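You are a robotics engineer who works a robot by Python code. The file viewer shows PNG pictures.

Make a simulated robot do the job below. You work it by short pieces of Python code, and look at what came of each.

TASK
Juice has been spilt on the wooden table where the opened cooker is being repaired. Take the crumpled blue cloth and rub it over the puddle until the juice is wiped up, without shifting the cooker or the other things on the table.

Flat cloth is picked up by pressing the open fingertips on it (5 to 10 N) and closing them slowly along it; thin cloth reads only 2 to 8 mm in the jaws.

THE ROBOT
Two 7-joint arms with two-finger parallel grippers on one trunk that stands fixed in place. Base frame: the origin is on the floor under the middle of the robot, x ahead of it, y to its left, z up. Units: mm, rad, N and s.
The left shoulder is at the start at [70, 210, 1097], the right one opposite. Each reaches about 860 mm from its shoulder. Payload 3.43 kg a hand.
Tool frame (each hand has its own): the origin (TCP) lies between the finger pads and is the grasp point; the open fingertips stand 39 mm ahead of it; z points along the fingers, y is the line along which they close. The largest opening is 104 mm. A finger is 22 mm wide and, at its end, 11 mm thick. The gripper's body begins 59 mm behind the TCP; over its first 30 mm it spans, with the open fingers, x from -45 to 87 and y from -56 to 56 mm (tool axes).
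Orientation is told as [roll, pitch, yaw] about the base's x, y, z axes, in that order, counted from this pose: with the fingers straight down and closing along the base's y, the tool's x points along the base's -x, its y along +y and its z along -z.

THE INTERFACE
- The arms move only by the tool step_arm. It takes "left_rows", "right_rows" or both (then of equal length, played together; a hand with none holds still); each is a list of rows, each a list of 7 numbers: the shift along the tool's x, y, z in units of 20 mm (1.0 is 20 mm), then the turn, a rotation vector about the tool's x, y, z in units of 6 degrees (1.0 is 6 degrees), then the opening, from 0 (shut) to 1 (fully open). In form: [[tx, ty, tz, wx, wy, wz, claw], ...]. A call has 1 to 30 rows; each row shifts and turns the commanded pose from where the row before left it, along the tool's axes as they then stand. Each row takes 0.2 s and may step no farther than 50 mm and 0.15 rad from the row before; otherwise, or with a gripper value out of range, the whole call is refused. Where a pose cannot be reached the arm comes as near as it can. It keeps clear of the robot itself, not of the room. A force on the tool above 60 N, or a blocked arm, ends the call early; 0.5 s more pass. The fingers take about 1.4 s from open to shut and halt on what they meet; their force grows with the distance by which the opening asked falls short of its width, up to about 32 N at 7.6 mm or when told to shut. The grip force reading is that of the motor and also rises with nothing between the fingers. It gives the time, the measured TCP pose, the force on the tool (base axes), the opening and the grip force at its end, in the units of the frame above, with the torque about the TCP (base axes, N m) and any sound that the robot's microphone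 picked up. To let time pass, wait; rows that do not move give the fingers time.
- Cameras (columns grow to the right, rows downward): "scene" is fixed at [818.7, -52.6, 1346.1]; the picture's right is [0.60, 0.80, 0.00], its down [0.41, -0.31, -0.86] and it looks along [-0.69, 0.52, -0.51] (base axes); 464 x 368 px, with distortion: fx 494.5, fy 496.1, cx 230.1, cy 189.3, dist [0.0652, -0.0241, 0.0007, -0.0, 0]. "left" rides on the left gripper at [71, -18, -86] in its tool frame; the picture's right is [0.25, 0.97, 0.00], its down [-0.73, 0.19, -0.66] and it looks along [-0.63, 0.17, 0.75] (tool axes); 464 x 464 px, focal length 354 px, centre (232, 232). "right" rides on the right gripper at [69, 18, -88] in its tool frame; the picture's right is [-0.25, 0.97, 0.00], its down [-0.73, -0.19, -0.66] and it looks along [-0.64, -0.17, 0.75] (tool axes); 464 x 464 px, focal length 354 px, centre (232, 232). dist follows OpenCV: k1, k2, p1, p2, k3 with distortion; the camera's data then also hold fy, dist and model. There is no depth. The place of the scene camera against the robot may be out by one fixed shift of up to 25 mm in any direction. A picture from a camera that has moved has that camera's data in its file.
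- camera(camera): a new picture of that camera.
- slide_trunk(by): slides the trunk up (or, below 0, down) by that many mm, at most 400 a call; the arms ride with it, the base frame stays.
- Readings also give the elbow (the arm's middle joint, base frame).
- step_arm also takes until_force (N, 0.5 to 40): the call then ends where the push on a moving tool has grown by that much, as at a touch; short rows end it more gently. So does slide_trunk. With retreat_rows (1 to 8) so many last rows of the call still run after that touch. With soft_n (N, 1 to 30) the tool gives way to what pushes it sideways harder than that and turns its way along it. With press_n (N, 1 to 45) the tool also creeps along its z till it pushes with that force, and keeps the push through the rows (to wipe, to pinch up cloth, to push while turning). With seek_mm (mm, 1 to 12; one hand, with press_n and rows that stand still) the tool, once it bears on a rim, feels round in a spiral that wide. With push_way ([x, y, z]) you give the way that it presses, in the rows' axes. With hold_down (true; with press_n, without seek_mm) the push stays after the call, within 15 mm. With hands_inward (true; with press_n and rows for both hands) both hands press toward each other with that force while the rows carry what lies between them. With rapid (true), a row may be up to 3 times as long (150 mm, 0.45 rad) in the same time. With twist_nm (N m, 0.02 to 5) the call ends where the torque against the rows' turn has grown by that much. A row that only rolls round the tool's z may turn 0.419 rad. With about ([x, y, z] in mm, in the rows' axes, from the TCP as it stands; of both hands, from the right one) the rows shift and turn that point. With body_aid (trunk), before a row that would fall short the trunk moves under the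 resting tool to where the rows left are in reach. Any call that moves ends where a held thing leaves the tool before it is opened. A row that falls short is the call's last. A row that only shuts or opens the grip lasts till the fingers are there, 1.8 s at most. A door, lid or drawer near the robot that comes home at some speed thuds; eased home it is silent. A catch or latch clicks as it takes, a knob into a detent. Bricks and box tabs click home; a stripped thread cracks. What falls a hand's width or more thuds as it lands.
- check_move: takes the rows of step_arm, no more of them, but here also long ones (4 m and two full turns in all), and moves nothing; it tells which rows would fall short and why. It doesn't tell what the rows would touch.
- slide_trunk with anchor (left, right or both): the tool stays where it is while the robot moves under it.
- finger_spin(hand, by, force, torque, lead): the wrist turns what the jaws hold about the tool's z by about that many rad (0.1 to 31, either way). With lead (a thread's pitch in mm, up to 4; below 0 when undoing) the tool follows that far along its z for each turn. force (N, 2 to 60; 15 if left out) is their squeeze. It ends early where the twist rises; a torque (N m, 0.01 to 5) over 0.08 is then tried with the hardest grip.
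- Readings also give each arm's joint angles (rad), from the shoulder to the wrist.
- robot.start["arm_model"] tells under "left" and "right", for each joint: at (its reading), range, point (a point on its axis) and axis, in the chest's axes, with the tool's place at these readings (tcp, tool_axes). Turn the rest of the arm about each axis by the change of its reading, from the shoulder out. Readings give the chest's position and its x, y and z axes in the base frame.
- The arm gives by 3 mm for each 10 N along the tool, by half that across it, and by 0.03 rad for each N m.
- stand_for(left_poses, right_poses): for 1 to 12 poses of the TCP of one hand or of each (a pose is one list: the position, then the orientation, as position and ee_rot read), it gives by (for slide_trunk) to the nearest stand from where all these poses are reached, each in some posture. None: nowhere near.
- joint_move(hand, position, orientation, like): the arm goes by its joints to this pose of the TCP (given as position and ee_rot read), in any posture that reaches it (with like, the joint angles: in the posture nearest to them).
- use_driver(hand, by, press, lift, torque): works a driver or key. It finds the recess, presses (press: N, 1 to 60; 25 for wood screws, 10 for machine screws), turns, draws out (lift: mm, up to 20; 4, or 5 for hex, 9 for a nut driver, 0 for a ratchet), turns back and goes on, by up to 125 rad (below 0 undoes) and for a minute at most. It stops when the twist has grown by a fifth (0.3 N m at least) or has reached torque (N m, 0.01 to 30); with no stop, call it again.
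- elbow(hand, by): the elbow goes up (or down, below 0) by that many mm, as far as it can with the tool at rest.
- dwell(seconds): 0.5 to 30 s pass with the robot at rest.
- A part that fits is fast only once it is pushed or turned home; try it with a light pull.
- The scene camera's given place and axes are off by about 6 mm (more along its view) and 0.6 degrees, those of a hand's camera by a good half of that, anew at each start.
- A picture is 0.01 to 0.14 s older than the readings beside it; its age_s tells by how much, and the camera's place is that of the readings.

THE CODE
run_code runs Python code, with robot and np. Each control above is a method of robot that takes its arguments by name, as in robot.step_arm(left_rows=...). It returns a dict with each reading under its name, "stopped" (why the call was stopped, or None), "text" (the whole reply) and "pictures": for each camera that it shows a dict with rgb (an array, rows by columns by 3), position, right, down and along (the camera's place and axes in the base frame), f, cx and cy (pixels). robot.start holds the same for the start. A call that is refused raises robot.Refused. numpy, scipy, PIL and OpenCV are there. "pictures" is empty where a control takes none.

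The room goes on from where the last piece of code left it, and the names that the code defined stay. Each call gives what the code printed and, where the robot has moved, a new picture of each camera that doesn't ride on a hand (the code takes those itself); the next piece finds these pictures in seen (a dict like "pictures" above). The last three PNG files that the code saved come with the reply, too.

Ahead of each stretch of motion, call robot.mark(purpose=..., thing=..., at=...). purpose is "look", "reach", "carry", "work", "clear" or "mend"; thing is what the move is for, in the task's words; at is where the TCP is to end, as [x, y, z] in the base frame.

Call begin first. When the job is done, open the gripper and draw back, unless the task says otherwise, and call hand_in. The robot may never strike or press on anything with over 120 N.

Request:
begin()

```text
The code runs in /workdir/runs/start0.
time_s: 0.0
left_position: [354.9, 407.7, 1088.9]
left_ee_rot: [-0.001, 0.0, 0.001]
left_force: [0.1, 0.1, 0.2]
left_ft_torque: [-0.01, 0.04, 0.0]
left_gripper_width: 103.7
left_grip_force: 0.1
left_joint angles: [-0.045, 2.37, 0.284, 1.993, -1.346, 0.796, 2.229]
left_elbow: [112.8, 451.5, 1356.5]
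right_position: [371.1, 68.8, 1090.6]
right_ee_rot: [-0.001, 0.003, -0.001]
right_force: [-0.2, 0.0, 0.1]
right_ft_torque: [0.01, -0.01, -0.01]
right_gripper_width: 104.0
right_grip_force: 0.0
right_joint angles: [2.335, -0.028, -1.538, 1.693, -1.459, 0.756, -2.932]
right_elbow: [322.9, -167.4, 1344.0]
trunk travel left (down, up): [-591.0, 349.0]
chest position: [3.1, 1.6, 1096.1]
chest axes: [[1.0, -0.0004, -0.0028], [0.0004, 1.0, -0.002], [0.0028, 0.002, 1.0]]
at 0 s; pictures: scene
```

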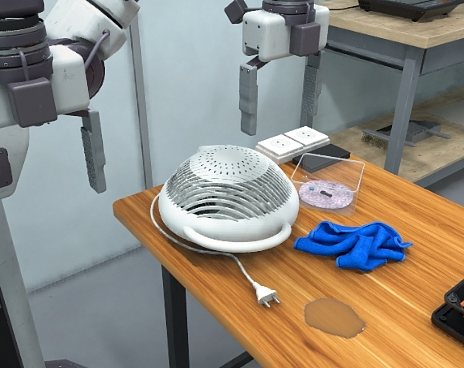

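```python
from PIL import Image
import cv2
print(robot.start.keys())
def save(p,name,s=2):
    im=Image.fromarray(np.asarray(p['rgb']).astype(np.uint8)); im=im.resize((im.width*s,im.height*s),Image.LANCZOS); im.save(name)
P0={}
for c in ['scene','left','right']:
    r=robot.camera(camera=c); p=r['pictures'][c]; P0[c]=p
    print(c,{k:v for k,v in p.items() if k!='rgb'})
    save(p,c+'0.png',3 if c=='scene' else 2)
print(robot.start['arm_model'])
```

```text
dict_keys(['stopped', 'text', 'time_s', 'left_position', 'left_ee_rot', 'left_force', 'left_ft_torque', 'left_gripper_width', 'left_grip_force', 'left_joint angles', 'left_elbow', 'right_position', 'right_ee_rot', 'right_force', 'right_ft_torque', 'right_gripper_width', 'right_grip_force', 'right_joint angles', 'right_elbow', 'trunk travel left (down, up)', 'chest position', 'chest axes', 'pictures', 'arm_model'])
scene {'position': array([ 818.7,  -52.6, 1346.1]), 'right': array([0.6021, 0.7985, 0.    ]), 'down': array([ 0.4074, -0.3072, -0.86  ]), 'along': array([-0.6867,  0.5178, -0.5102]), 'f': 494.5, 'cx': 230.1, 'cy': 189.3, 'fy': 496.1, 'dist': array([ 0.0652, -0.0241,  0.0007, -0.    ,  0.    ]), 'model': 'radial', 'age_s': 0.054}
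left {'position': array([ 284.6,  389.3, 1173.9]), 'right': array([-2.529e-01,  9.675e-01, -7.000e-04]), 'down': array([0.7289, 0.191 , 0.6575]), 'along': array([ 0.6362,  0.1657, -0.7535]), 'f': 353.7, 'cx': 232.0, 'cy': 232.0, 'age_s': 0.028}
right {'position': array([ 301.5,   86.5, 1176.5]), 'right': array([ 0.2542,  0.9671, -0.003 ]), 'down': array([ 0.7309, -0.19  ,  0.6556]), 'along': array([ 0.6335, -0.1688, -0.7551]), 'f': 353.7, 'cx': 232.0, 'cy': 232.0, 'age_s': 0.051}
{'left': {'at': [-0.04485, 2.37033, 0.28449, 1.99317, -1.34652, 0.7957, 2.22809], 'range': [[-1.15192, 2.96706], [-0.40143, 2.56563], [-2.56563, 2.56563], [0.03491, 2.51327], [-1.46608, 1.46608], [-2.00713, 2.00713], [-3.00197, 3.00197]], 'point': [[66.9, 136.7, 0.7], [66.9, 207.3, 0.8], [70.1, 281.5, 77.3], [106.9, 448.3, 260.4], [313.9, 360.4, 248.1], [347.1, 403.4, 195.3], [347.4, 403.5, 140.3]], 'axis': [[0.0, -1.0, -0.002], [0.9991, 0.0001, -0.042], [-0.0301, -0.6957, -0.7177], [0.2524, 0.6895, -0.6789], [-0.4238, -0.5519, -0.7181], [-0.7919, 0.6106, -0.0019], [-0.0048, -0.0031, 1.0]], 'slides': [False, False, False, False, False, False, False], 'tcp': [348.1, 404.0, -4.1], 'tool_axes': [[-1.0, -0.0005, -0.0048], [-0.0005, 1.0, 0.0031], [0.0048, 0.0031, -1.0]]}, 'right': {'at': [2.33595, -0.02827, -1.53746, 1.69297, -1.45979, 0.7566, -2.93268], 'range': [[-1.15192, 2.96706], [-0.40143, 2.56563], [-2.56563, 2.56563], [0.03491, 2.51327], [-1.46608, 1.46608], [-2.00713, 2.00713], [-3.00197, 3.00197]], 'point': [[66.9, -141.0, 0.2], [66.9, -211.7, 0.0], [143.5, -208.8, 74.0], [321.0, -171.9, 246.8], [313.2, 53.2, 250.3], [364.3, 64.1, 195.4], [364.6, 64.2, 140.4]], 'axis': [[0.0, -1.0, -0.002], [0.6947, 0.0014, -0.7193], [0.719, 0.0269, 0.6944], [-0.6936, -0.0348, 0.7195], [0.7084, 0.1484, 0.69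], [-0.2068, 0.9784, 0.0018], [0.0045, 0.0028, -1.0]], 'slides': [False, False, False, False, False, False, False], 'tcp': [365.3, 64.6, -4.1], 'tool_axes': [[-1.0, 0.0006, -0.0045], [0.0005, 1.0, 0.0028], [0.0045, 0.0028, -1.0]]}}
at 0 s; pictures: scene0.png, left0.png, right0.png
```

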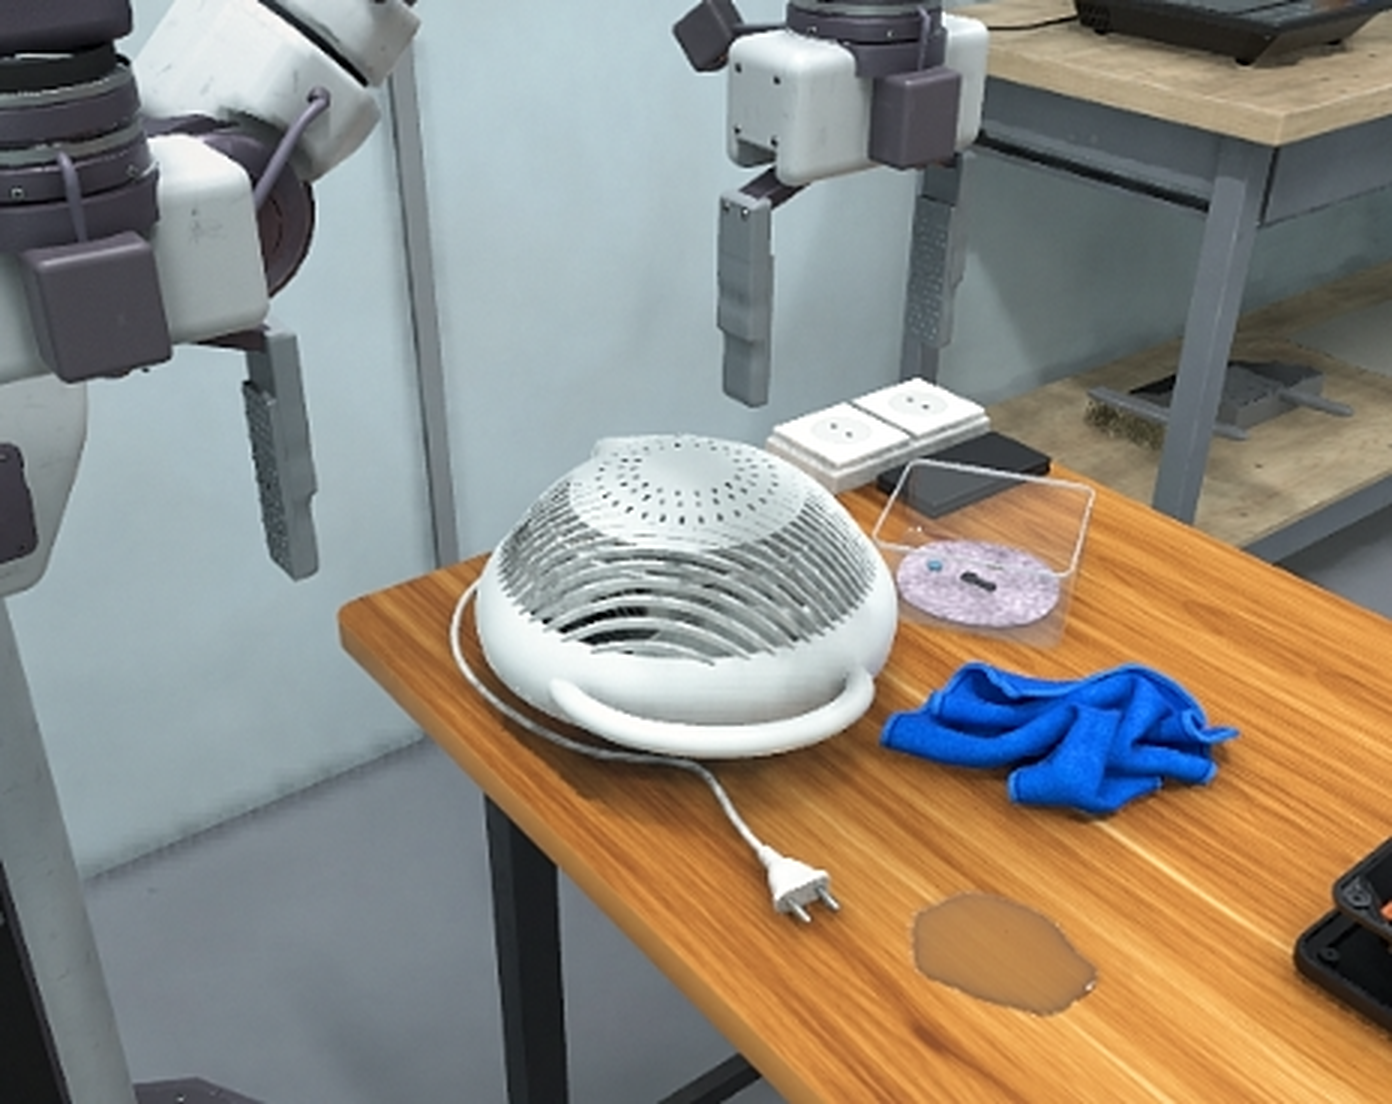

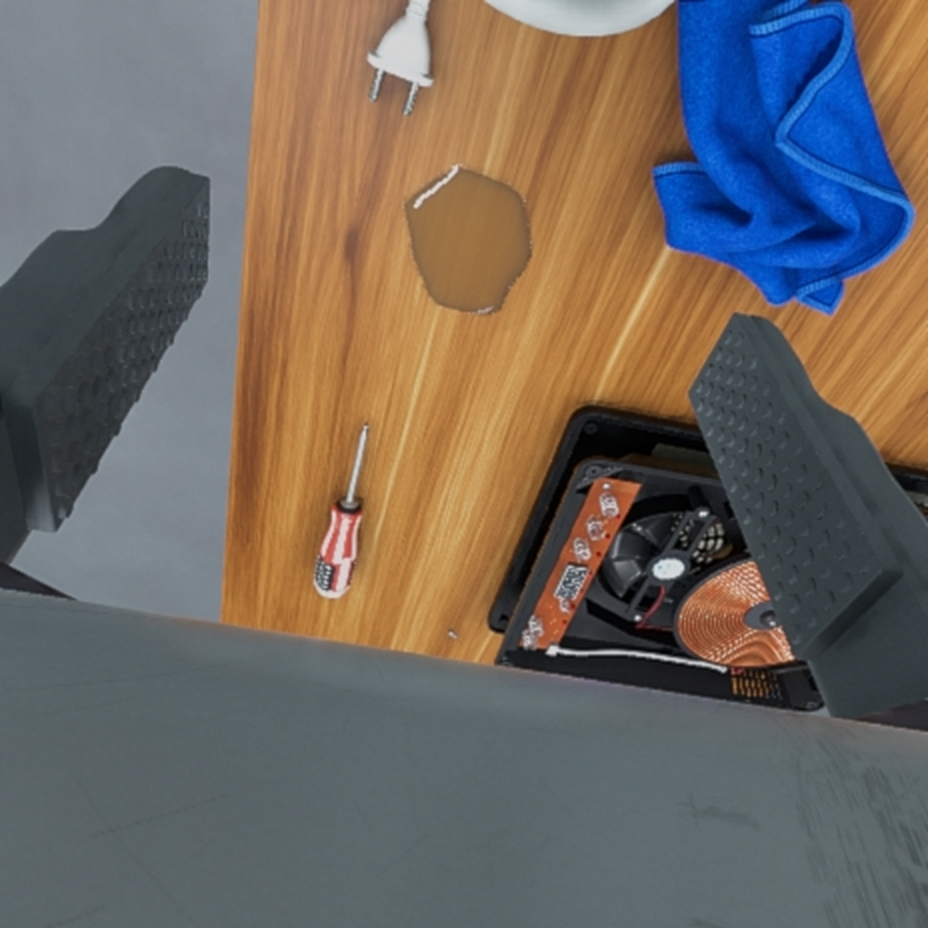

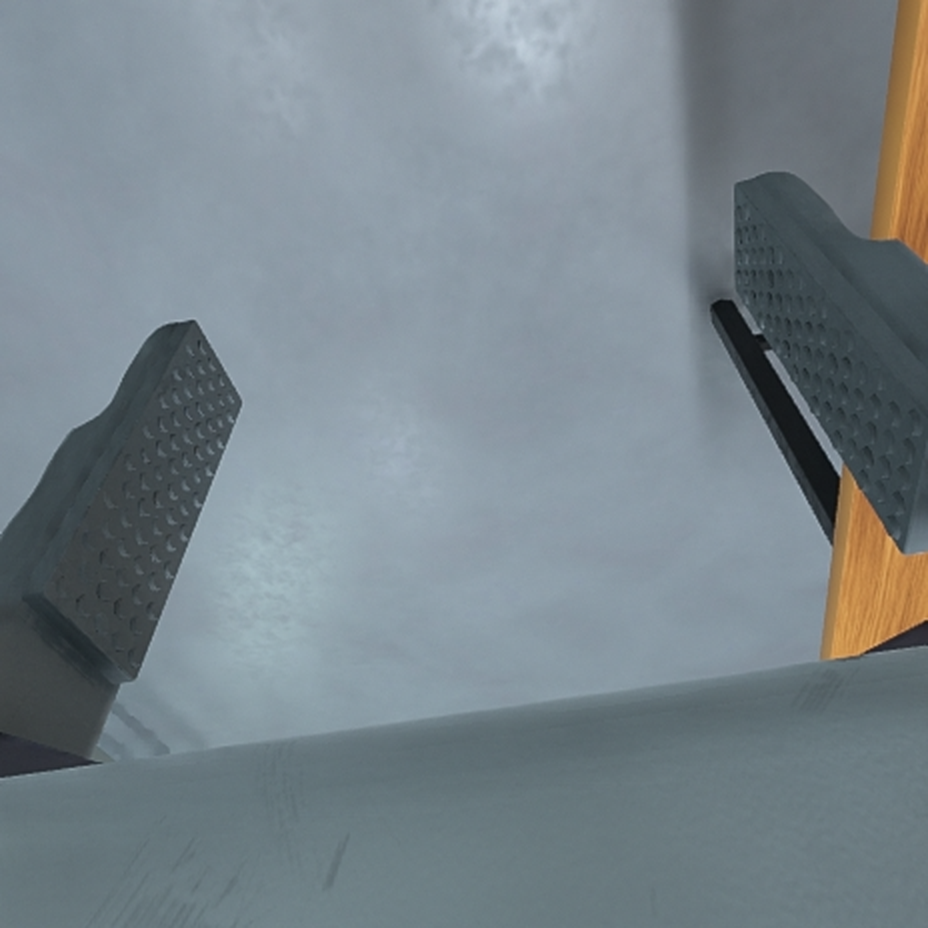

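```python
def ray(p,u,v):
    f=p['f']; fy=p.get('fy',f)
    if 'dist' in p:
        K=np.array([[f,0,p['cx']],[0,fy,p['cy']],[0,0,1.]])
        x,y=cv2.undistortPoints(np.array([[[u,v]]],float),K,np.array(p['dist'],float))[0,0]
    else:
        x,y=(u-p['cx'])/f,(v-p['cy'])/fy
    d=np.array(p['along'])+x*np.array(p['right'])+y*np.array(p['down'])
    return np.array(p['position'],float),d/np.linalg.norm(d)
def tri(*rs):
    A=np.zeros((3,3));b=np.zeros(3)
    for o,d in rs:
        M=np.eye(3)-np.outer(d,d);A+=M;b+=M@o
    X=np.linalg.solve(A,b)
    return X,[round(float(np.linalg.norm(np.cross(X-o,d))),1) for o,d in rs]
def onz(p,u,v,z):
    o,d=ray(p,u,v); return o+d*(z-o[2])/d[2]
def proj(p,X):
    X=np.atleast_2d(X).astype(float)-p['position']
    c=np.stack([X@p['right'],X@p['down'],X@p['along']],1)
    f=p['f']; fy=p.get('fy',f)
    K=np.array([[f,0,p['cx']],[0,fy,p['cy']],[0,0,1.]])
    return cv2.projectPoints(c,np.zeros(3),np.zeros(3),K,np.array(p.get('dist',np.zeros(5)),float))[0][:,0]
S=lambda u,v:((u+.5)/3-.5,(v+.5)/3-.5)
L=lambda u,v:((u+.5)/2-.5,(v+.5)/2-.5)
np.set_printoptions(precision=1,suppress=True)
for n,a,b in [('pin1',(806,918),(373,98)),('pin2',(836,908),(407,112)),('pud',(1003,952),(468,240)),('clothcorner',(1238,735),(833,312)),('clothc2',(1012,795),(655,170)),('c3',(1212,780),(775,303))]:
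    print(n,tri(ray(P0['scene'],*S(*a)),ray(P0['left'],*L(*b))))
def crop(p,box,name,s=6):
    im=Image.fromarray(np.asarray(p['rgb']).astype(np.uint8)).crop(box); im=im.resize((im.width*s,im.height*s),Image.BICUBIC); im.save(name)
crop(P0['scene'],(280,200,430,290),'a.png',8)
crop(P0['left'],(310,0,464,170),'b.png',6)
```

```text
pin1 (array([385.5, 361.6, 775.8]), [8.1, 8.1])
pin2 (array([388.2, 380.2, 774.7]), [7.6, 7.6])
pud (array([454.9, 433.9, 763.5]), [2.8, 2.8])
clothcorner (array([432.6, 657.2, 792.2]), [0.0, 0.0])
clothc2 (array([383.2, 518. , 782.5]), [3.7, 3.7])
c3 (array([440.7, 627. , 778.1]), [1.6, 1.6])
at 0 s; pictures: a.png, b.png
```

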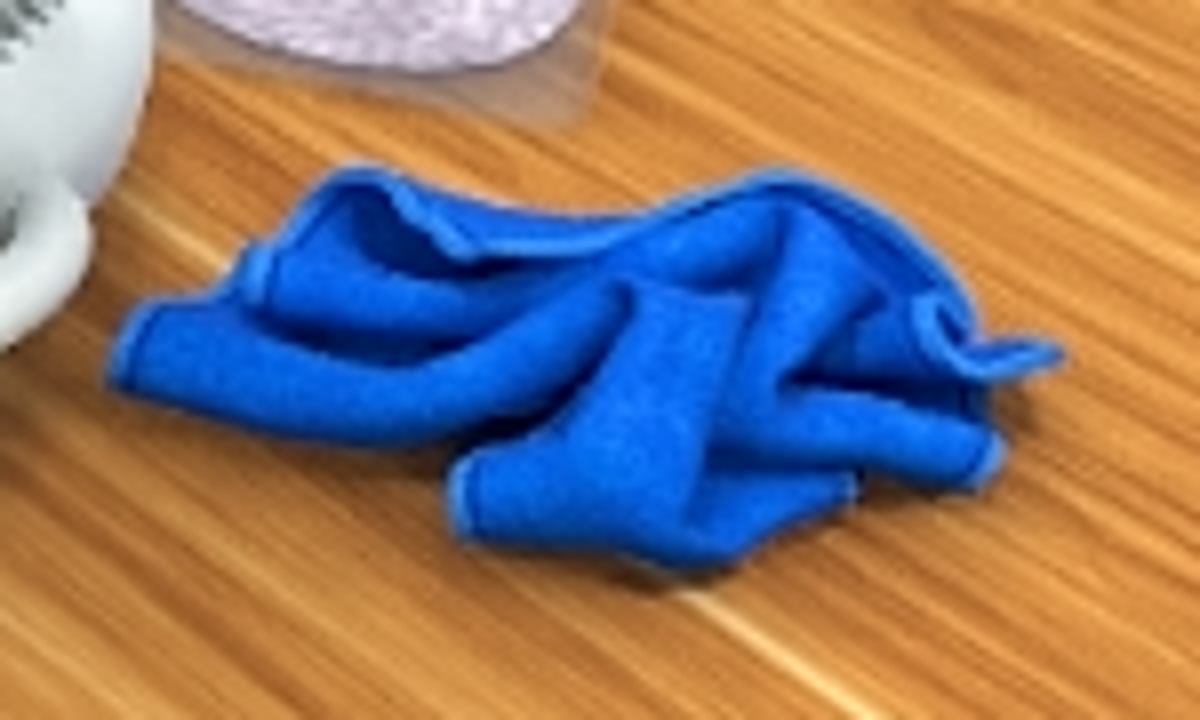

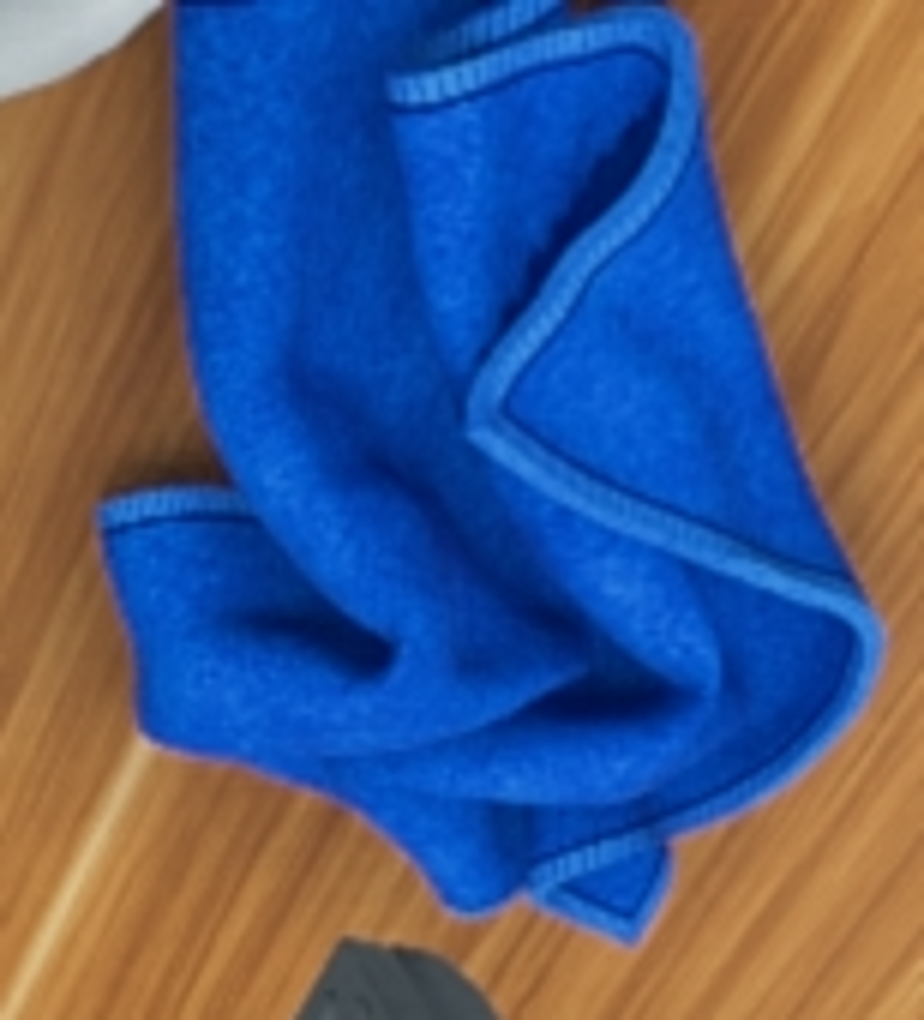

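```python
from scipy.spatial.transform import Rotation as Rot
R0=np.diag([-1.,1,-1])
def Rm(rpy): return Rot.from_euler('xyz',rpy).as_matrix()@R0
im=np.array(Image.fromarray(np.asarray(P0['scene']['rgb']).astype(np.uint8)).resize((464*3,368*3),Image.LANCZOS))
for h in ['left','right']:
    t=np.array(robot.start[h+'_position']);R=Rm(robot.start[h+'_ee_rot'])
    for sy in (-1,1):
        for x in (-11,11):
            for y in (52,63):
                uv=proj(P0['scene'],t+R@np.array([x,sy*y,39]))[0]
                cv2.circle(im,tuple(int(round(k)) for k in (uv+.5)*3-.5),3,(255,0,0),-1)
Image.fromarray(im[:650,:1100]).save('a.png')
def ortho(p,z,x0=150,x1=800,y0=220,y1=820,s=1.5):
    xs=np.arange(x1,x0,-1/s);ys=np.arange(y1,y0,-1/s)
    X,Y=np.meshgrid(xs,ys,indexing='ij')
    uv=proj(p,np.stack([X.ravel(),Y.ravel(),np.full(X.size,z)],1)).reshape(*X.shape,2).astype(np.float32)
    o=cv2.remap(np.asarray(p['rgb']).astype(np.uint8),uv[...,0],uv[...,1],cv2.INTER_CUBIC)
    return o
def grid(o,x0=150,x1=800,y0=220,y1=820,s=1.5):
    o=o.copy();g=o.copy()
    for x in range((x0//50+1)*50,x1,50):
        r=int((x1-x)*s);cv2.line(g,(0,r),(o.shape[1],r),(255,255,255),1);cv2.putText(o,str(x),(2,r-2),0,.45,(0,255,0),1);cv2.putText(g,str(x),(2,r-2),0,.45,(0,255,0),1)
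    for y in range((y0//50+1)*50,y1,50):
        c=int((y1-y)*s);cv2.line(g,(c,0),(c,o.shape[0]),(255,255,255),1);cv2.putText(o,str(y),(c+2,12),0,.45,(0,255,0),1);cv2.putText(g,str(y),(c+2,12),0,.45,(0,255,0),1)
    return cv2.addWeighted(o,.65,g,.35,0)
Image.fromarray(grid(ortho(P0['scene'],763))).save('b.png')
Image.fromarray(grid(ortho(P0['left'],763))).save('c.png')
```

```text
at 0 s; pictures: a.png, b.png, c.png
```

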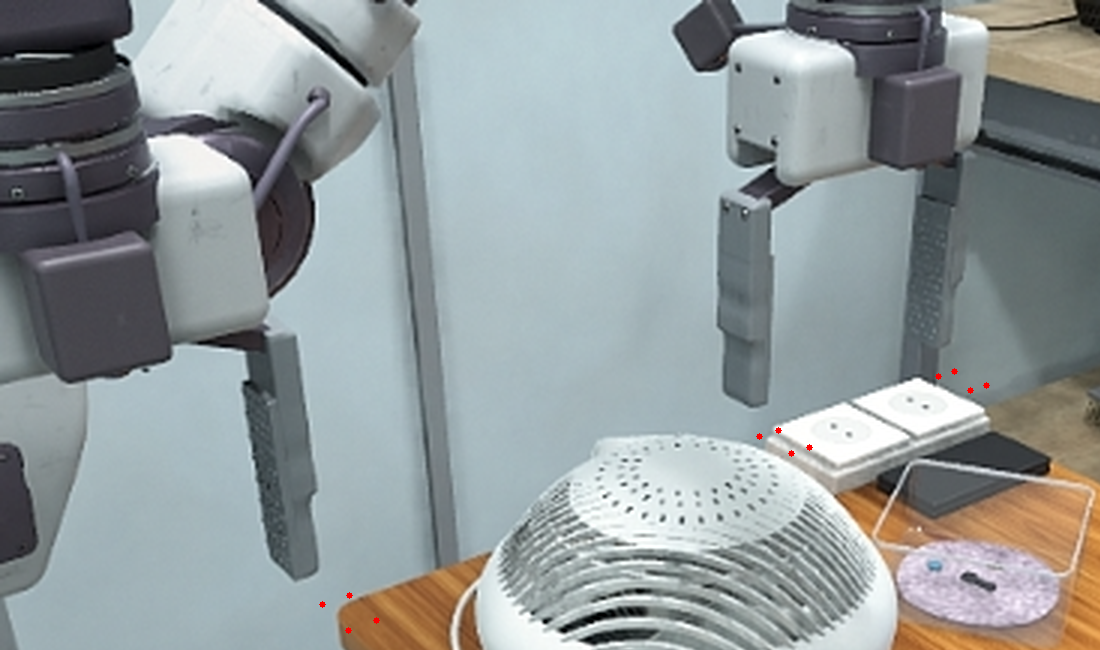

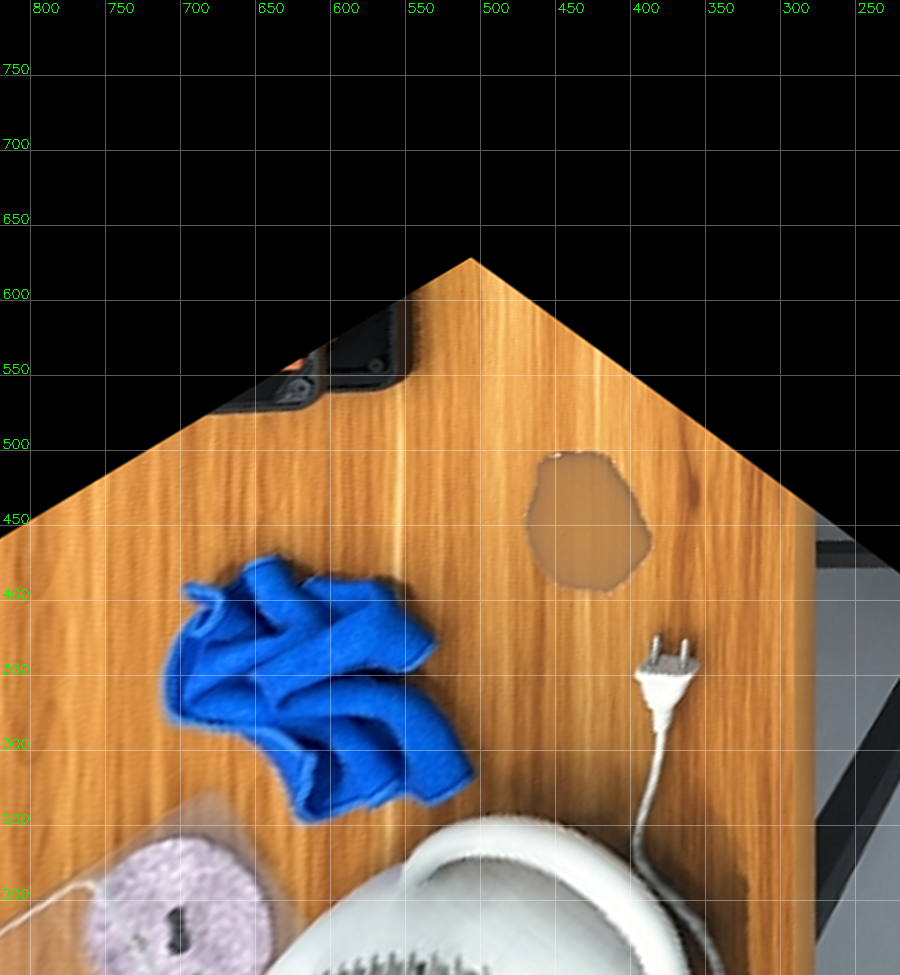

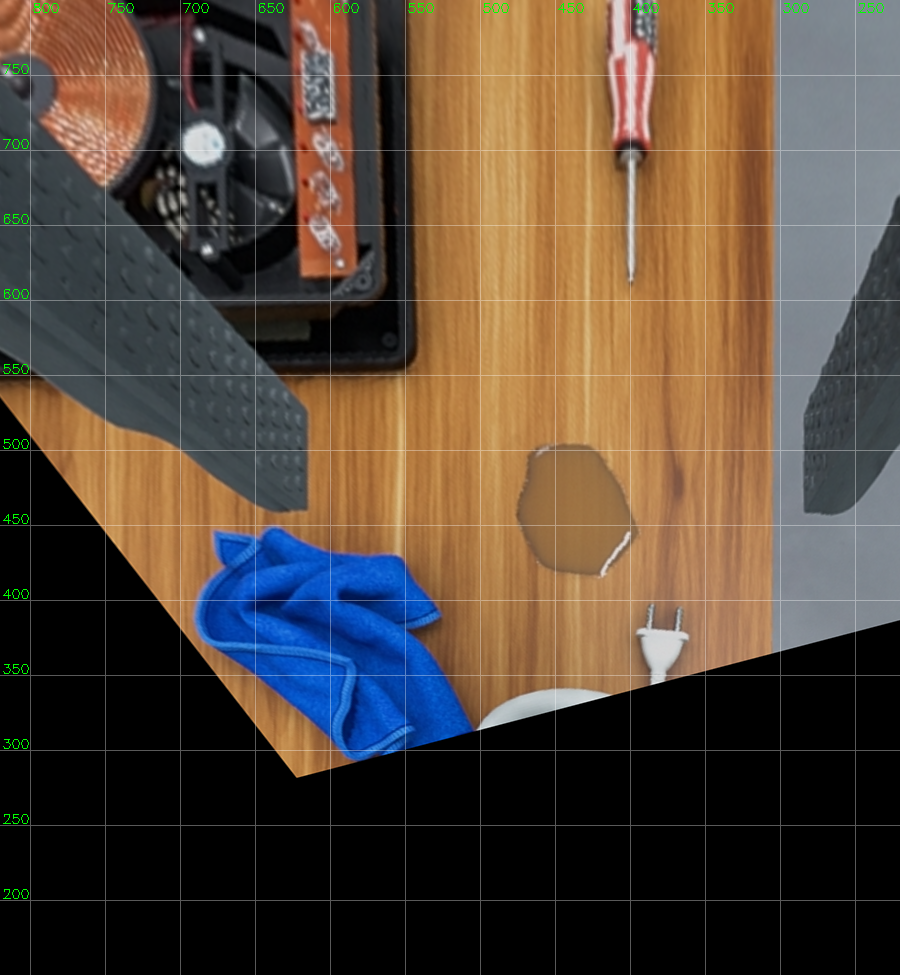

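```python
from scipy.optimize import least_squares
def o2w(c,r,z=763): return np.array([800-r/1.5,820-c/1.5,z])
# ECC align of ortho views on table
a=cv2.cvtColor(ortho(P0['scene'],763),cv2.COLOR_RGB2GRAY).astype(np.float32)
b=cv2.cvtColor(ortho(P0['left'],763),cv2.COLOR_RGB2GRAY).astype(np.float32)
pairs=[((652,541),(637,533)),((608,592),(602,576)),((548,457),(535,449)),((609,455),(594,448)),((526,520),(517,514)),((694,488),(677,484)),((553,583),(545,569))]
tp=[(proj(P0['scene'],o2w(*p))[0],proj(P0['left'],o2w(*q))[0]) for p,q in pairs]
free=[(S(806,918),L(373,98)),(S(836,908),L(407,112)),(S(1238,735),L(833,312)),(proj(P0['scene'],o2w(376,366))[0],proj(P0['left'],o2w(389,340))[0]),((280+465/8-.5,200+255/8-.5),(310+470/6-.5,430/6-.5))]
tips=[]
def tipw(h,x,y): return np.array(robot.start[h+'_position'])+Rm(robot.start[h+'_ee_rot'])@np.array([x,y,39])
tips=[(tipw('left',0,-57.5),S(746,397)),(tipw('left',0,57.5),S(933,339)),(tipw('right',0,57.5),S(295,563))]
def cam(p,dx,w):
    q=dict(p);R=Rot.from_rotvec(w).as_matrix();q['position']=p['position']+dx
    for k in ['right','down','along']: q[k]=R@p[k]
    return q
def res(v):
    s=cam(P0['scene'],v[:3],v[3:6]);l=cam(P0['left'],v[6:9],v[9:12]);r=[]
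    for X,uv in tips: r+=list((proj(s,X)[0]-uv)/1.2)
    for a_,b_ in tp: r+=list((onz(s,*a_,v[12])-onz(l,*b_,v[12]))[:2]/2)
    for a_,b_ in free:
        (o1,d1),(o2,d2)=ray(s,*a_),ray(l,*b_);n=np.cross(d1,d2);r.append((o1-o2)@n/np.linalg.norm(n)/2)
    r+=list(v[:3]/15)+list(v[3:6]/.007)+list(v[6:9]/2.5)+list(v[9:12]/.004)
    return np.array(r)
f=least_squares(res,np.r_[np.zeros(12),750.],x_scale=np.r_[1,1,1,.001,.001,.001,1,1,1,.001,.001,.001,1],diff_step=None)
v=f.x;print(v[:3],v[3:6]*1e3,v[6:9],v[9:12]*1e3,v[12],np.sqrt(np.diag(np.linalg.inv(f.jac.T@f.jac)))[12]);print(f.fun)
SC=cam(P0['scene'],v[:3],v[3:6]);LC=cam(P0['left'],v[6:9],v[9:12]);ZT=v[12];VFIT=v
for a_,b_ in free: print(tri(ray(SC,*a_),ray(LC,*b_)))
A=lambda u,v:(280+u/8-.5,200+v/8-.5);B=lambda u,v:(310+u/6-.5,v/6-.5)
for n,a_,b_ in [('ridge',(790,175),(870,610)),('ridge2',(355,170),(670,20)),('hem',(250,295),(390,90)),('pit',(630,295),(390,660)),('peak',(745,300),(590,665)),('peak2',(790,205),(715,680)),('hem2',(455,490),(105,510))]:
    print(n,tri(ray(SC,*A(*a_)),ray(LC,*B(*b_))))
Image.fromarray(grid(ortho(SC,ZT))).save('b.png')
Image.fromarray(grid(ortho(LC,ZT))).save('c.png')
```

```text
[  6.9  12.4 -20.2] [-0.4 -3.9 -3.7] [-0.1 -0.4  0.2] [-0.6 -1.1  0.9] 746.201807450963 3.579313160879053
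[ 0.6  0.2 -0.5 -0.1 -0.1  0.   0.8  0.1 -1.   2.5 -0.5 -1.  -0.3 -0.7
  1.4  0.   1.2  0.1 -0.3  0.9  0.7  0.6 -0.1 -0.4  1.8  0.5  0.8 -1.3
 -0.1 -0.6 -0.5 -0.1 -0.2  0.1 -0.2 -0.3  0.2]
(array([395.4, 366. , 757.8]), [0.7, 0.7])
(array([398.1, 385.2, 756. ]), [0.6, 0.6])
(array([442.4, 674.3, 767.4]), [0.1, 0.1])
(array([575.8, 561.8, 760.6]), [0.4, 0.4])
(array([353.9, 570.3, 792. ]), [1.8, 1.8])
ridge (array([367.2, 668.2, 779.6]), [1.0, 1.0])
ridge2 (array([298. , 583.8, 775.7]), [6.7, 6.7])
hem (array([314.7, 541.4, 769.6]), [0.3, 0.3])
pit (array([392.7, 576.3, 799.6]), [0.8, 0.8])
peak (array([390.3, 625. , 775.7]), [0.1, 0.1])
peak2 (array([384.2, 642.6, 790.4]), [2.2, 2.2])
hem2 (array([390.3, 526.9, 766.7]), [1.2, 1.2])
at 0 s; pictures: b.png, c.png
```

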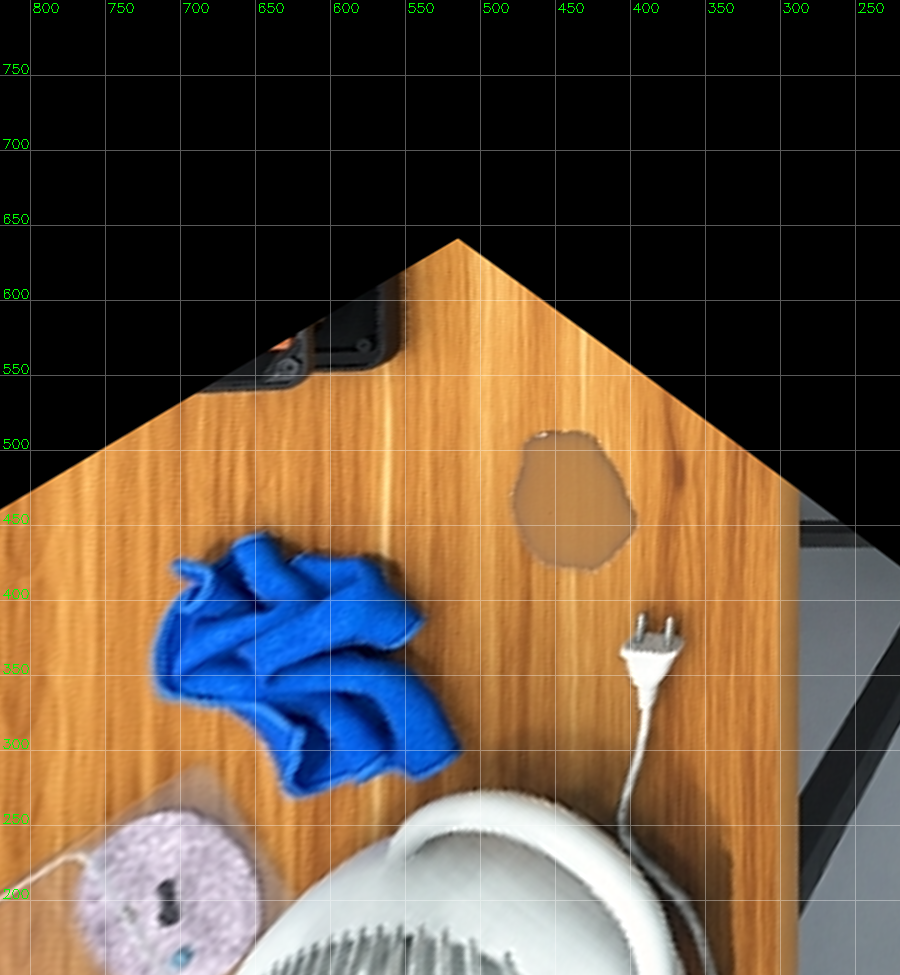

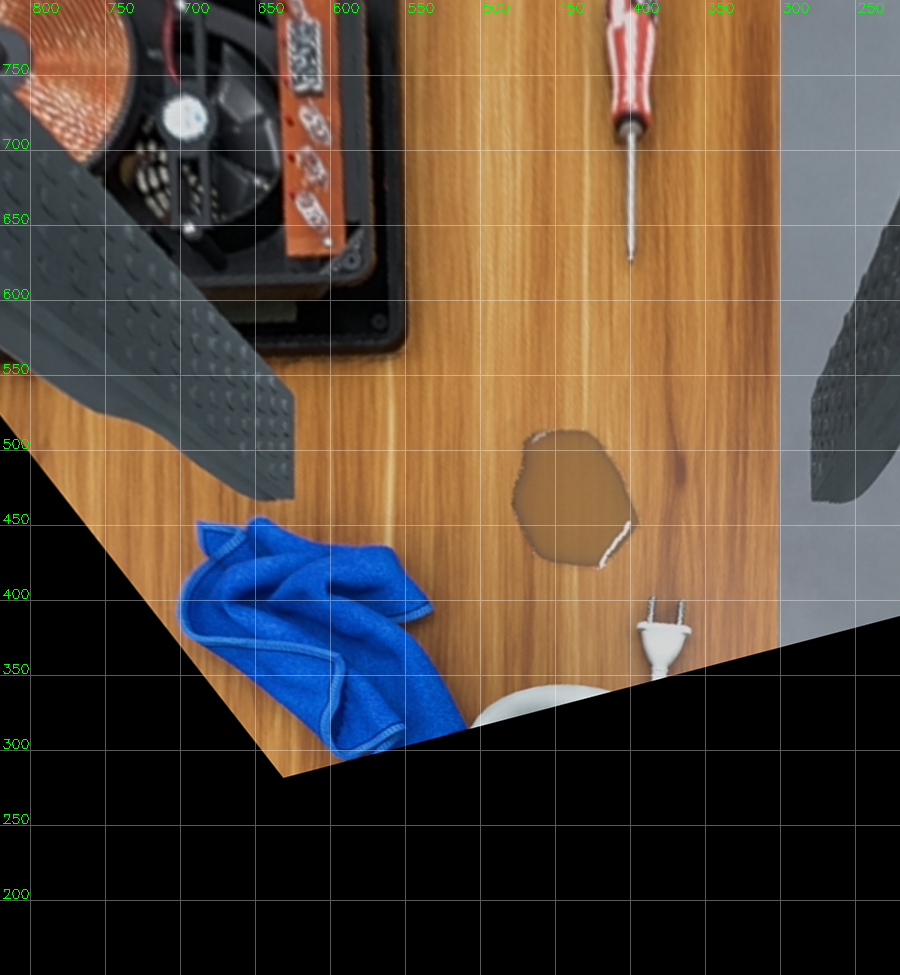

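```python
from scipy.spatial.transform import Slerp
last=robot.start
def pose(r=None):
    r=r or last
    return np.array(r['left_position'],float),Rm(r['left_ee_rot'])
def rows_from(poses,p0=None,Rs=None):
    if p0 is None: p0,Rs=pose()
    rows=[];p,R=p0,Rs
    for q,Q,c in poses:
        rows.append([float(k) for k in np.r_[R.T@(np.array(q)-p)/20,Rot.from_matrix(R.T@Q).as_rotvec()/np.radians(6),c]])
        p,R=np.array(q,float),Q
    return rows
def ease(n): 
    t=np.arange(1,n+1)/n; return t*t*(3-2*t)
Y=lambda d:Rm([0,0,np.radians(d)])
def show(r):
    print({k:r.get(k) for k in ['stopped','time_s','left_position','left_ee_rot','left_force','left_ft_torque','left_gripper_width','left_grip_force','left_joint angles','left_elbow']})
p0,Rs=pose()
for yaw in (30,40):
    ps=[((372,595,900),Y(yaw),.9),((372,595,798),Y(yaw),.9),((372,595,920),Y(yaw),0),((480,450,920),Y(yaw-80),0),((480,450,795),Y(yaw-80),0),((520,390,795),Y(yaw-80),0),((430,480,795),Y(yaw-80),0)]
    print(robot.check_move(left_rows=rows_from(ps))['text'])
# heater
for z in (790,810,830): print(z,onz(SC,*S(790,740),z),onz(LC,*L(590,30),z),onz(SC,*S(896,610),z),onz(SC,*S(477,610),z))
for z in (860,880,900): print(z,onz(SC,*S(688,468),z))
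```

```text
every row is in reach
every row is in reach
790 [303.6 431.  790. ] [332.5 461.7 790. ] [238.1 580.6 790. ] [ 68.4 355.8 790. ]
810 [323.1 413.4 810. ] [330.  457.9 810. ] [260.  557.4 810. ] [ 96.6 341.  810. ]
830 [342.6 395.8 830. ] [327.5 454.2 830. ] [281.9 534.3 830. ] [124.9 326.3 830. ]
860 [ 96.4 512.2 860. ]
880 [127.7 488.5 880. ]
900 [159.  464.8 900. ]
at 0 s; pictures: scene
```

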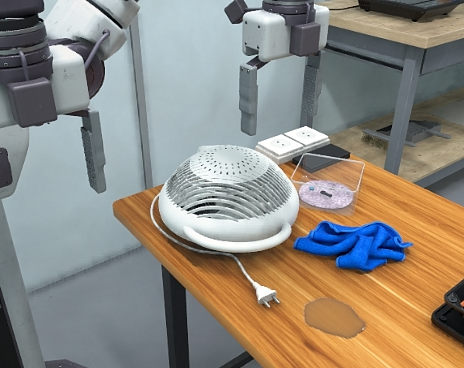

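```python
robot.mark(purpose="reach",thing="crumpled blue cloth",at=[372,595,800])
p0,Rs=pose();p1=np.array([372,595,885.]);c=np.array([372,595,1020.])
sl=Slerp([0,1],Rot.from_matrix([Rs,Y(37)]))
ps=[((1-t)**2*p0+2*t*(1-t)*c+t*t*p1,sl(min(1,t*1.05)).as_matrix(),1-.12*t) for t in ease(14)]
last=robot.step_arm(left_rows=rows_from(ps));show(last)
P1={c:robot.camera(camera=c)['pictures'][c] for c in ['scene','left']}
save(P1['left'],'a.png');save(P1['scene'],'b.png',3)
```

```text
{'stopped': None, 'time_s': 3.8, 'left_position': [372.5, 595.3, 885.5], 'left_ee_rot': [0.004, 0.001, 0.642], 'left_force': [-0.2, -0.2, 0.0], 'left_ft_torque': [0.0, -0.04, 0.0], 'left_gripper_width': 91.6, 'left_grip_force': 0.1, 'left_joint angles': [-0.361, 2.032, -0.049, 1.574, -1.122, 0.421, 2.388], 'left_elbow': [153.2, 526.6, 1235.6]}
at 4 s; pictures: scene, a.png, b.png
```

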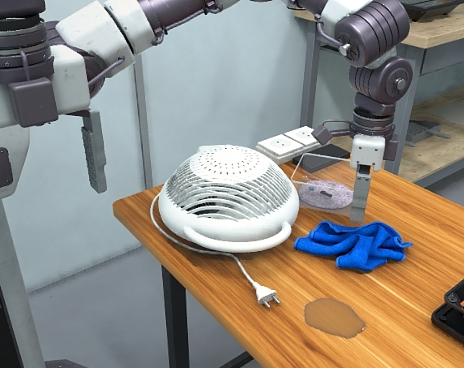

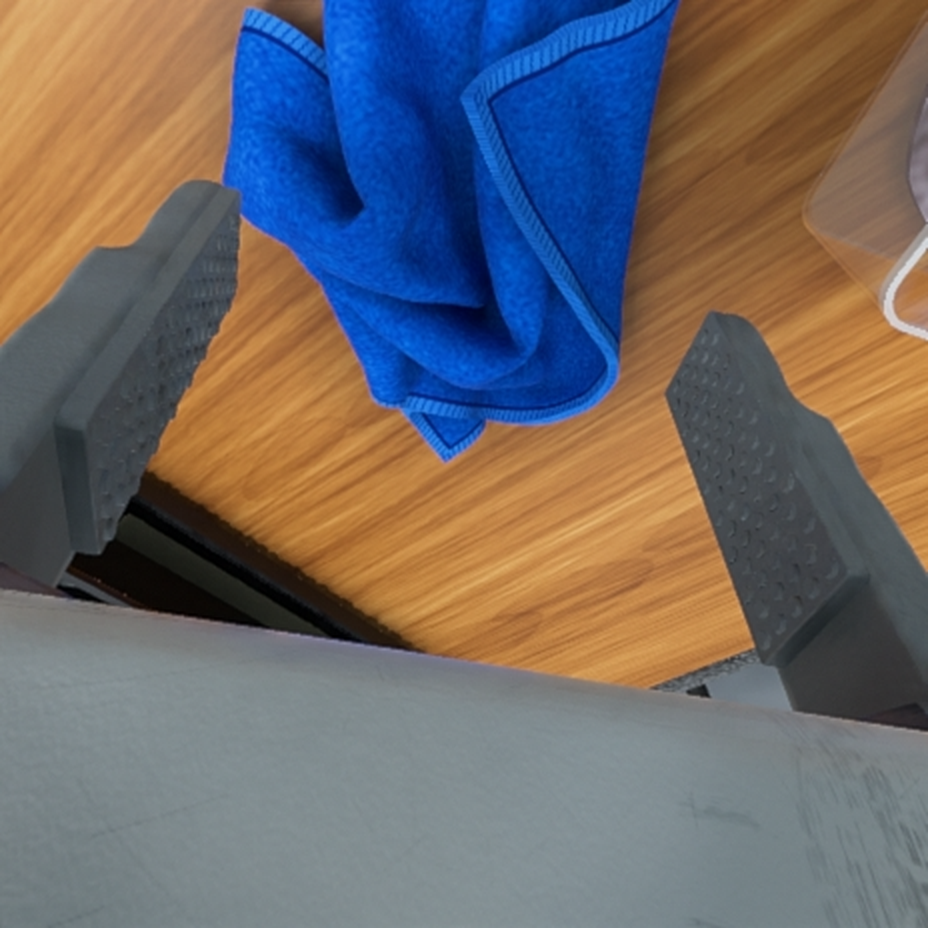

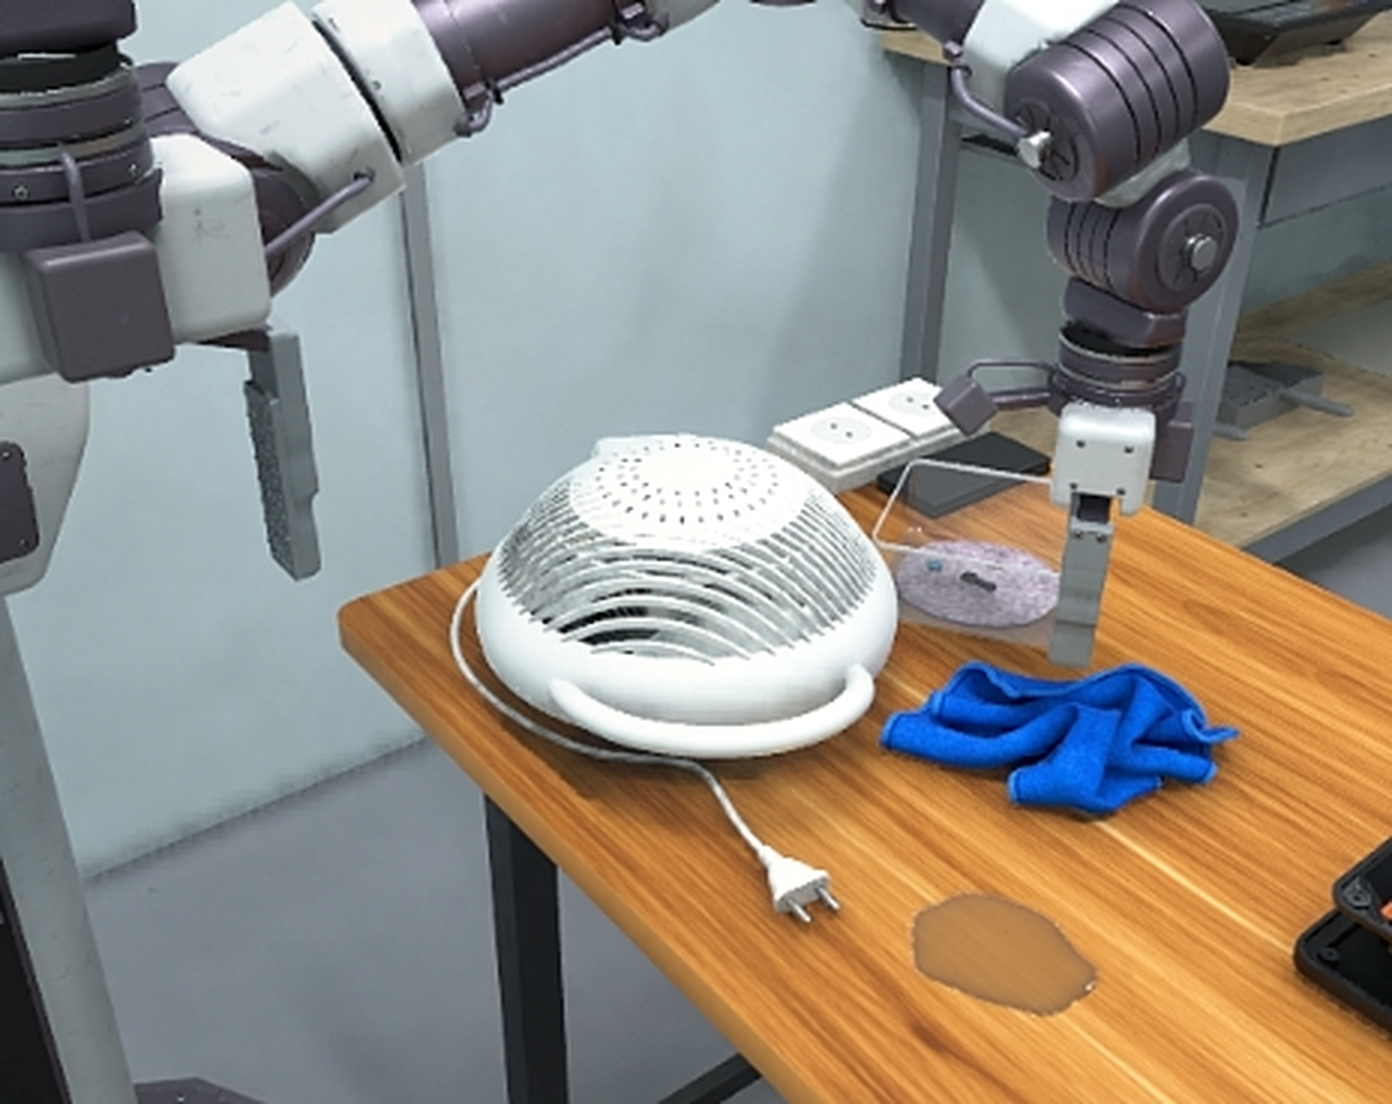

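```python
for n,a_,b_ in [('corner',(447,460),(635,943)),('topcorner',(465,97),(468,430)),('hem2',(247,10),(100,497)),('pit',(360,210),(392,665)),('peak',(484,305),(590,665)),('lobe',(243,217),(143,740))]:
    print(n,tri(ray(P1['left'],*L(*a_)),ray(P0['left'],*B(*b_))))
# fingertip corners in the tool frame (on plane x=+-11)
def tooltip(p,r,uv,x):
    t,R=pose(r);o,d=ray(p,*L(*uv));o=R.T@(o-t);d=R.T@d;return o+d*(x-o[0])/d[0]
def tooltipy(p,r,uv,y):
    t,R=pose(r);o,d=ray(p,*L(*uv));o=R.T@(o-t);d=R.T@d;return o+d*(y-o[1])/d[1]
print([tooltipy(P0['left'],robot.start,uv,y) for uv,y in [((735,313),52),((689,393),52),((210,178),-52),((208,280),-52)]])
print([tooltipy(P1['left'],last,uv,y) for uv,y in [((711,312),45.8),((666,392),45.8),((240,190),-45.8),((237,287),-45.8)]])
kw=dict(x0=250,x1=600,y0=450,y1=780,s=2.5)
o=[]
for p in (P0['left'],P1['left']):
    im=grid(ortho(p,775,**kw),**kw)
    for sy in (-1,1):
        pts=[np.array([372,595,0])+Y(37)@np.array([x,sy*y,0]) for x,y in [(-11,46),(11,46),(11,57),(-11,57)]]
        cv2.polylines(im,[np.int32([[(780-q[1])*2.5,(600-q[0])*2.5] for q in pts])],True,(255,0,0),2)
    o.append(im)
Image.fromarray(np.hstack(o)).save('a.png')
# table height by photo-consistency
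kw=dict(x0=462,x1=545,y0=565,y1=615,s=1.5)
for z in range(736,762,2):
    g=[cv2.cvtColor(ortho(p,z,**kw),cv2.COLOR_RGB2GRAY).astype(float) for p in (P0['left'],P1['left'])]
    m=np.all([ortho(p,z,**kw)[...,0].astype(int)-ortho(p,z,**kw)[...,2]>60 for p in (P0['left'],P1['left'])],0)
    m=cv2.erode(m.astype(np.uint8),np.ones((15,15)))>0
    g=[cv2.GaussianBlur(k,(0,0),1.5)-cv2.GaussianBlur(k,(0,0),6) for k in g]
    print(z,m.sum(),round(np.corrcoef(g[0][m],g[1][m])[0,1],2))
```

```text
corner (array([444.3, 674.3, 763.3]), [2.3, 2.3])
topcorner (array([352.5, 568. , 800.8]), [0.7, 0.7])
hem2 (array([388.2, 525.8, 762.3]), [0.3, 0.3])
pit (array([387.3, 570.8, 809.2]), [2.8, 2.8])
peak (array([385.6, 618. , 786.6]), [1.7, 1.7])
lobe (array([436.5, 561. , 747.4]), [1.0, 1.0])
[array([15.7, 52. , 42.1]), array([-4.6, 52. , 42.2]), array([ 14.4, -52. ,  47.2]), array([ -6.7, -52. ,  47.5])]
[array([17. , 45.8, 42.4]), array([-3.7, 45.8, 42.8]), array([ 21.3, -45.8,  34.1]), array([  2. , -45.8,  35.9])]
736 3454 -0.56
738 3467 -0.52
740 3457 -0.51
742 3453 -0.51
744 3458 -0.47
746 3453 -0.41
748 3454 -0.35
750 3463 -0.27
752 3464 -0.15
754 3460 0.01
756 3380 0.17
758 3340 0.32
760 3299 0.48
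at 4 s; pictures: a.png
```

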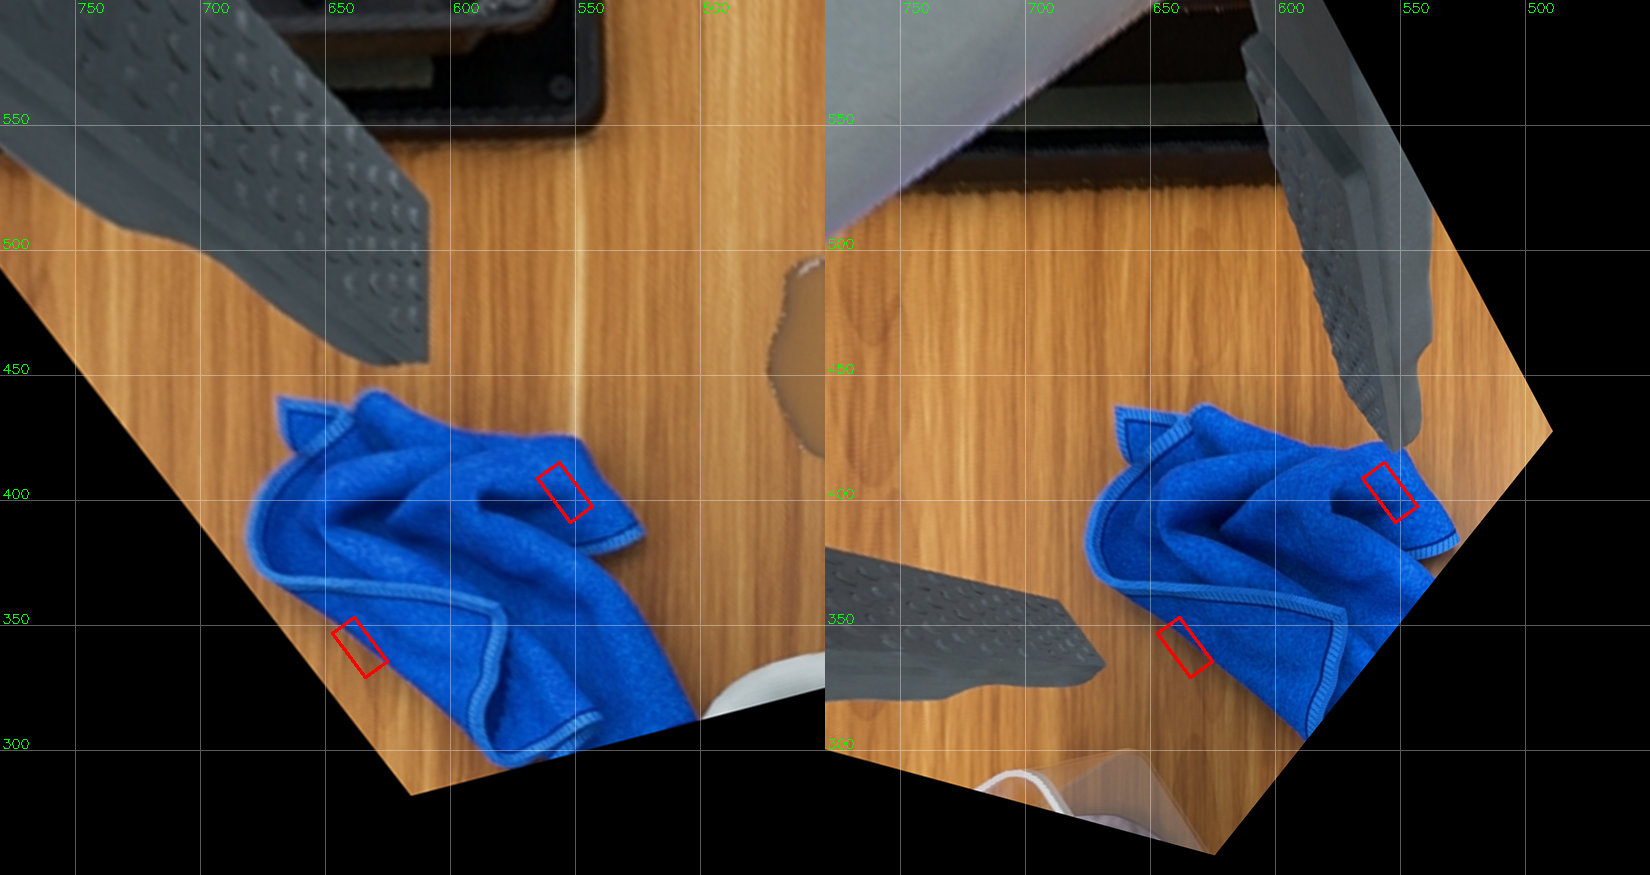

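```python
def line(p1,R1,c1,n,p0=None,Rs=None,c0=None,e=True):
    if p0 is None: p0,Rs=pose()
    if c0 is None: c0=c1
    sl=Slerp([0,1],Rot.from_matrix([Rs,R1]));p1=np.array(p1,float)
    return [(p0+(p1-p0)*t,sl(t).as_matrix(),c0+(c1-c0)*t) for t in (ease(n) if e else np.arange(1,n+1)/n)]
robot.mark(purpose="reach",thing="crumpled blue cloth",at=[370,591,799])
last=robot.step_arm(left_rows=rows_from(line((370,591,799),Y(37),.88,16,e=False)),until_force=6);show(last)
P2={c:robot.camera(camera=c)['pictures'][c] for c in ['scene','left']}
save(P2['left'],'a.png');crop(P2['scene'],(250,150,464,350),'b.png',5)
```

```text
{'stopped': None, 'time_s': 7.7, 'left_position': [367.7, 591.4, 800.1], 'left_ee_rot': [-0.004, -0.001, 0.649], 'left_force': [-0.3, 0.2, 0.1], 'left_ft_torque': [0.0, -0.02, 0.02], 'left_gripper_width': 91.6, 'left_grip_force': 0.0, 'left_joint angles': [-0.585, 1.93, 0.021, 1.573, -0.97, 0.298, 2.428], 'left_elbow': [165.1, 540.7, 1185.2]}
at 8 s; pictures: scene, a.png, b.png
```

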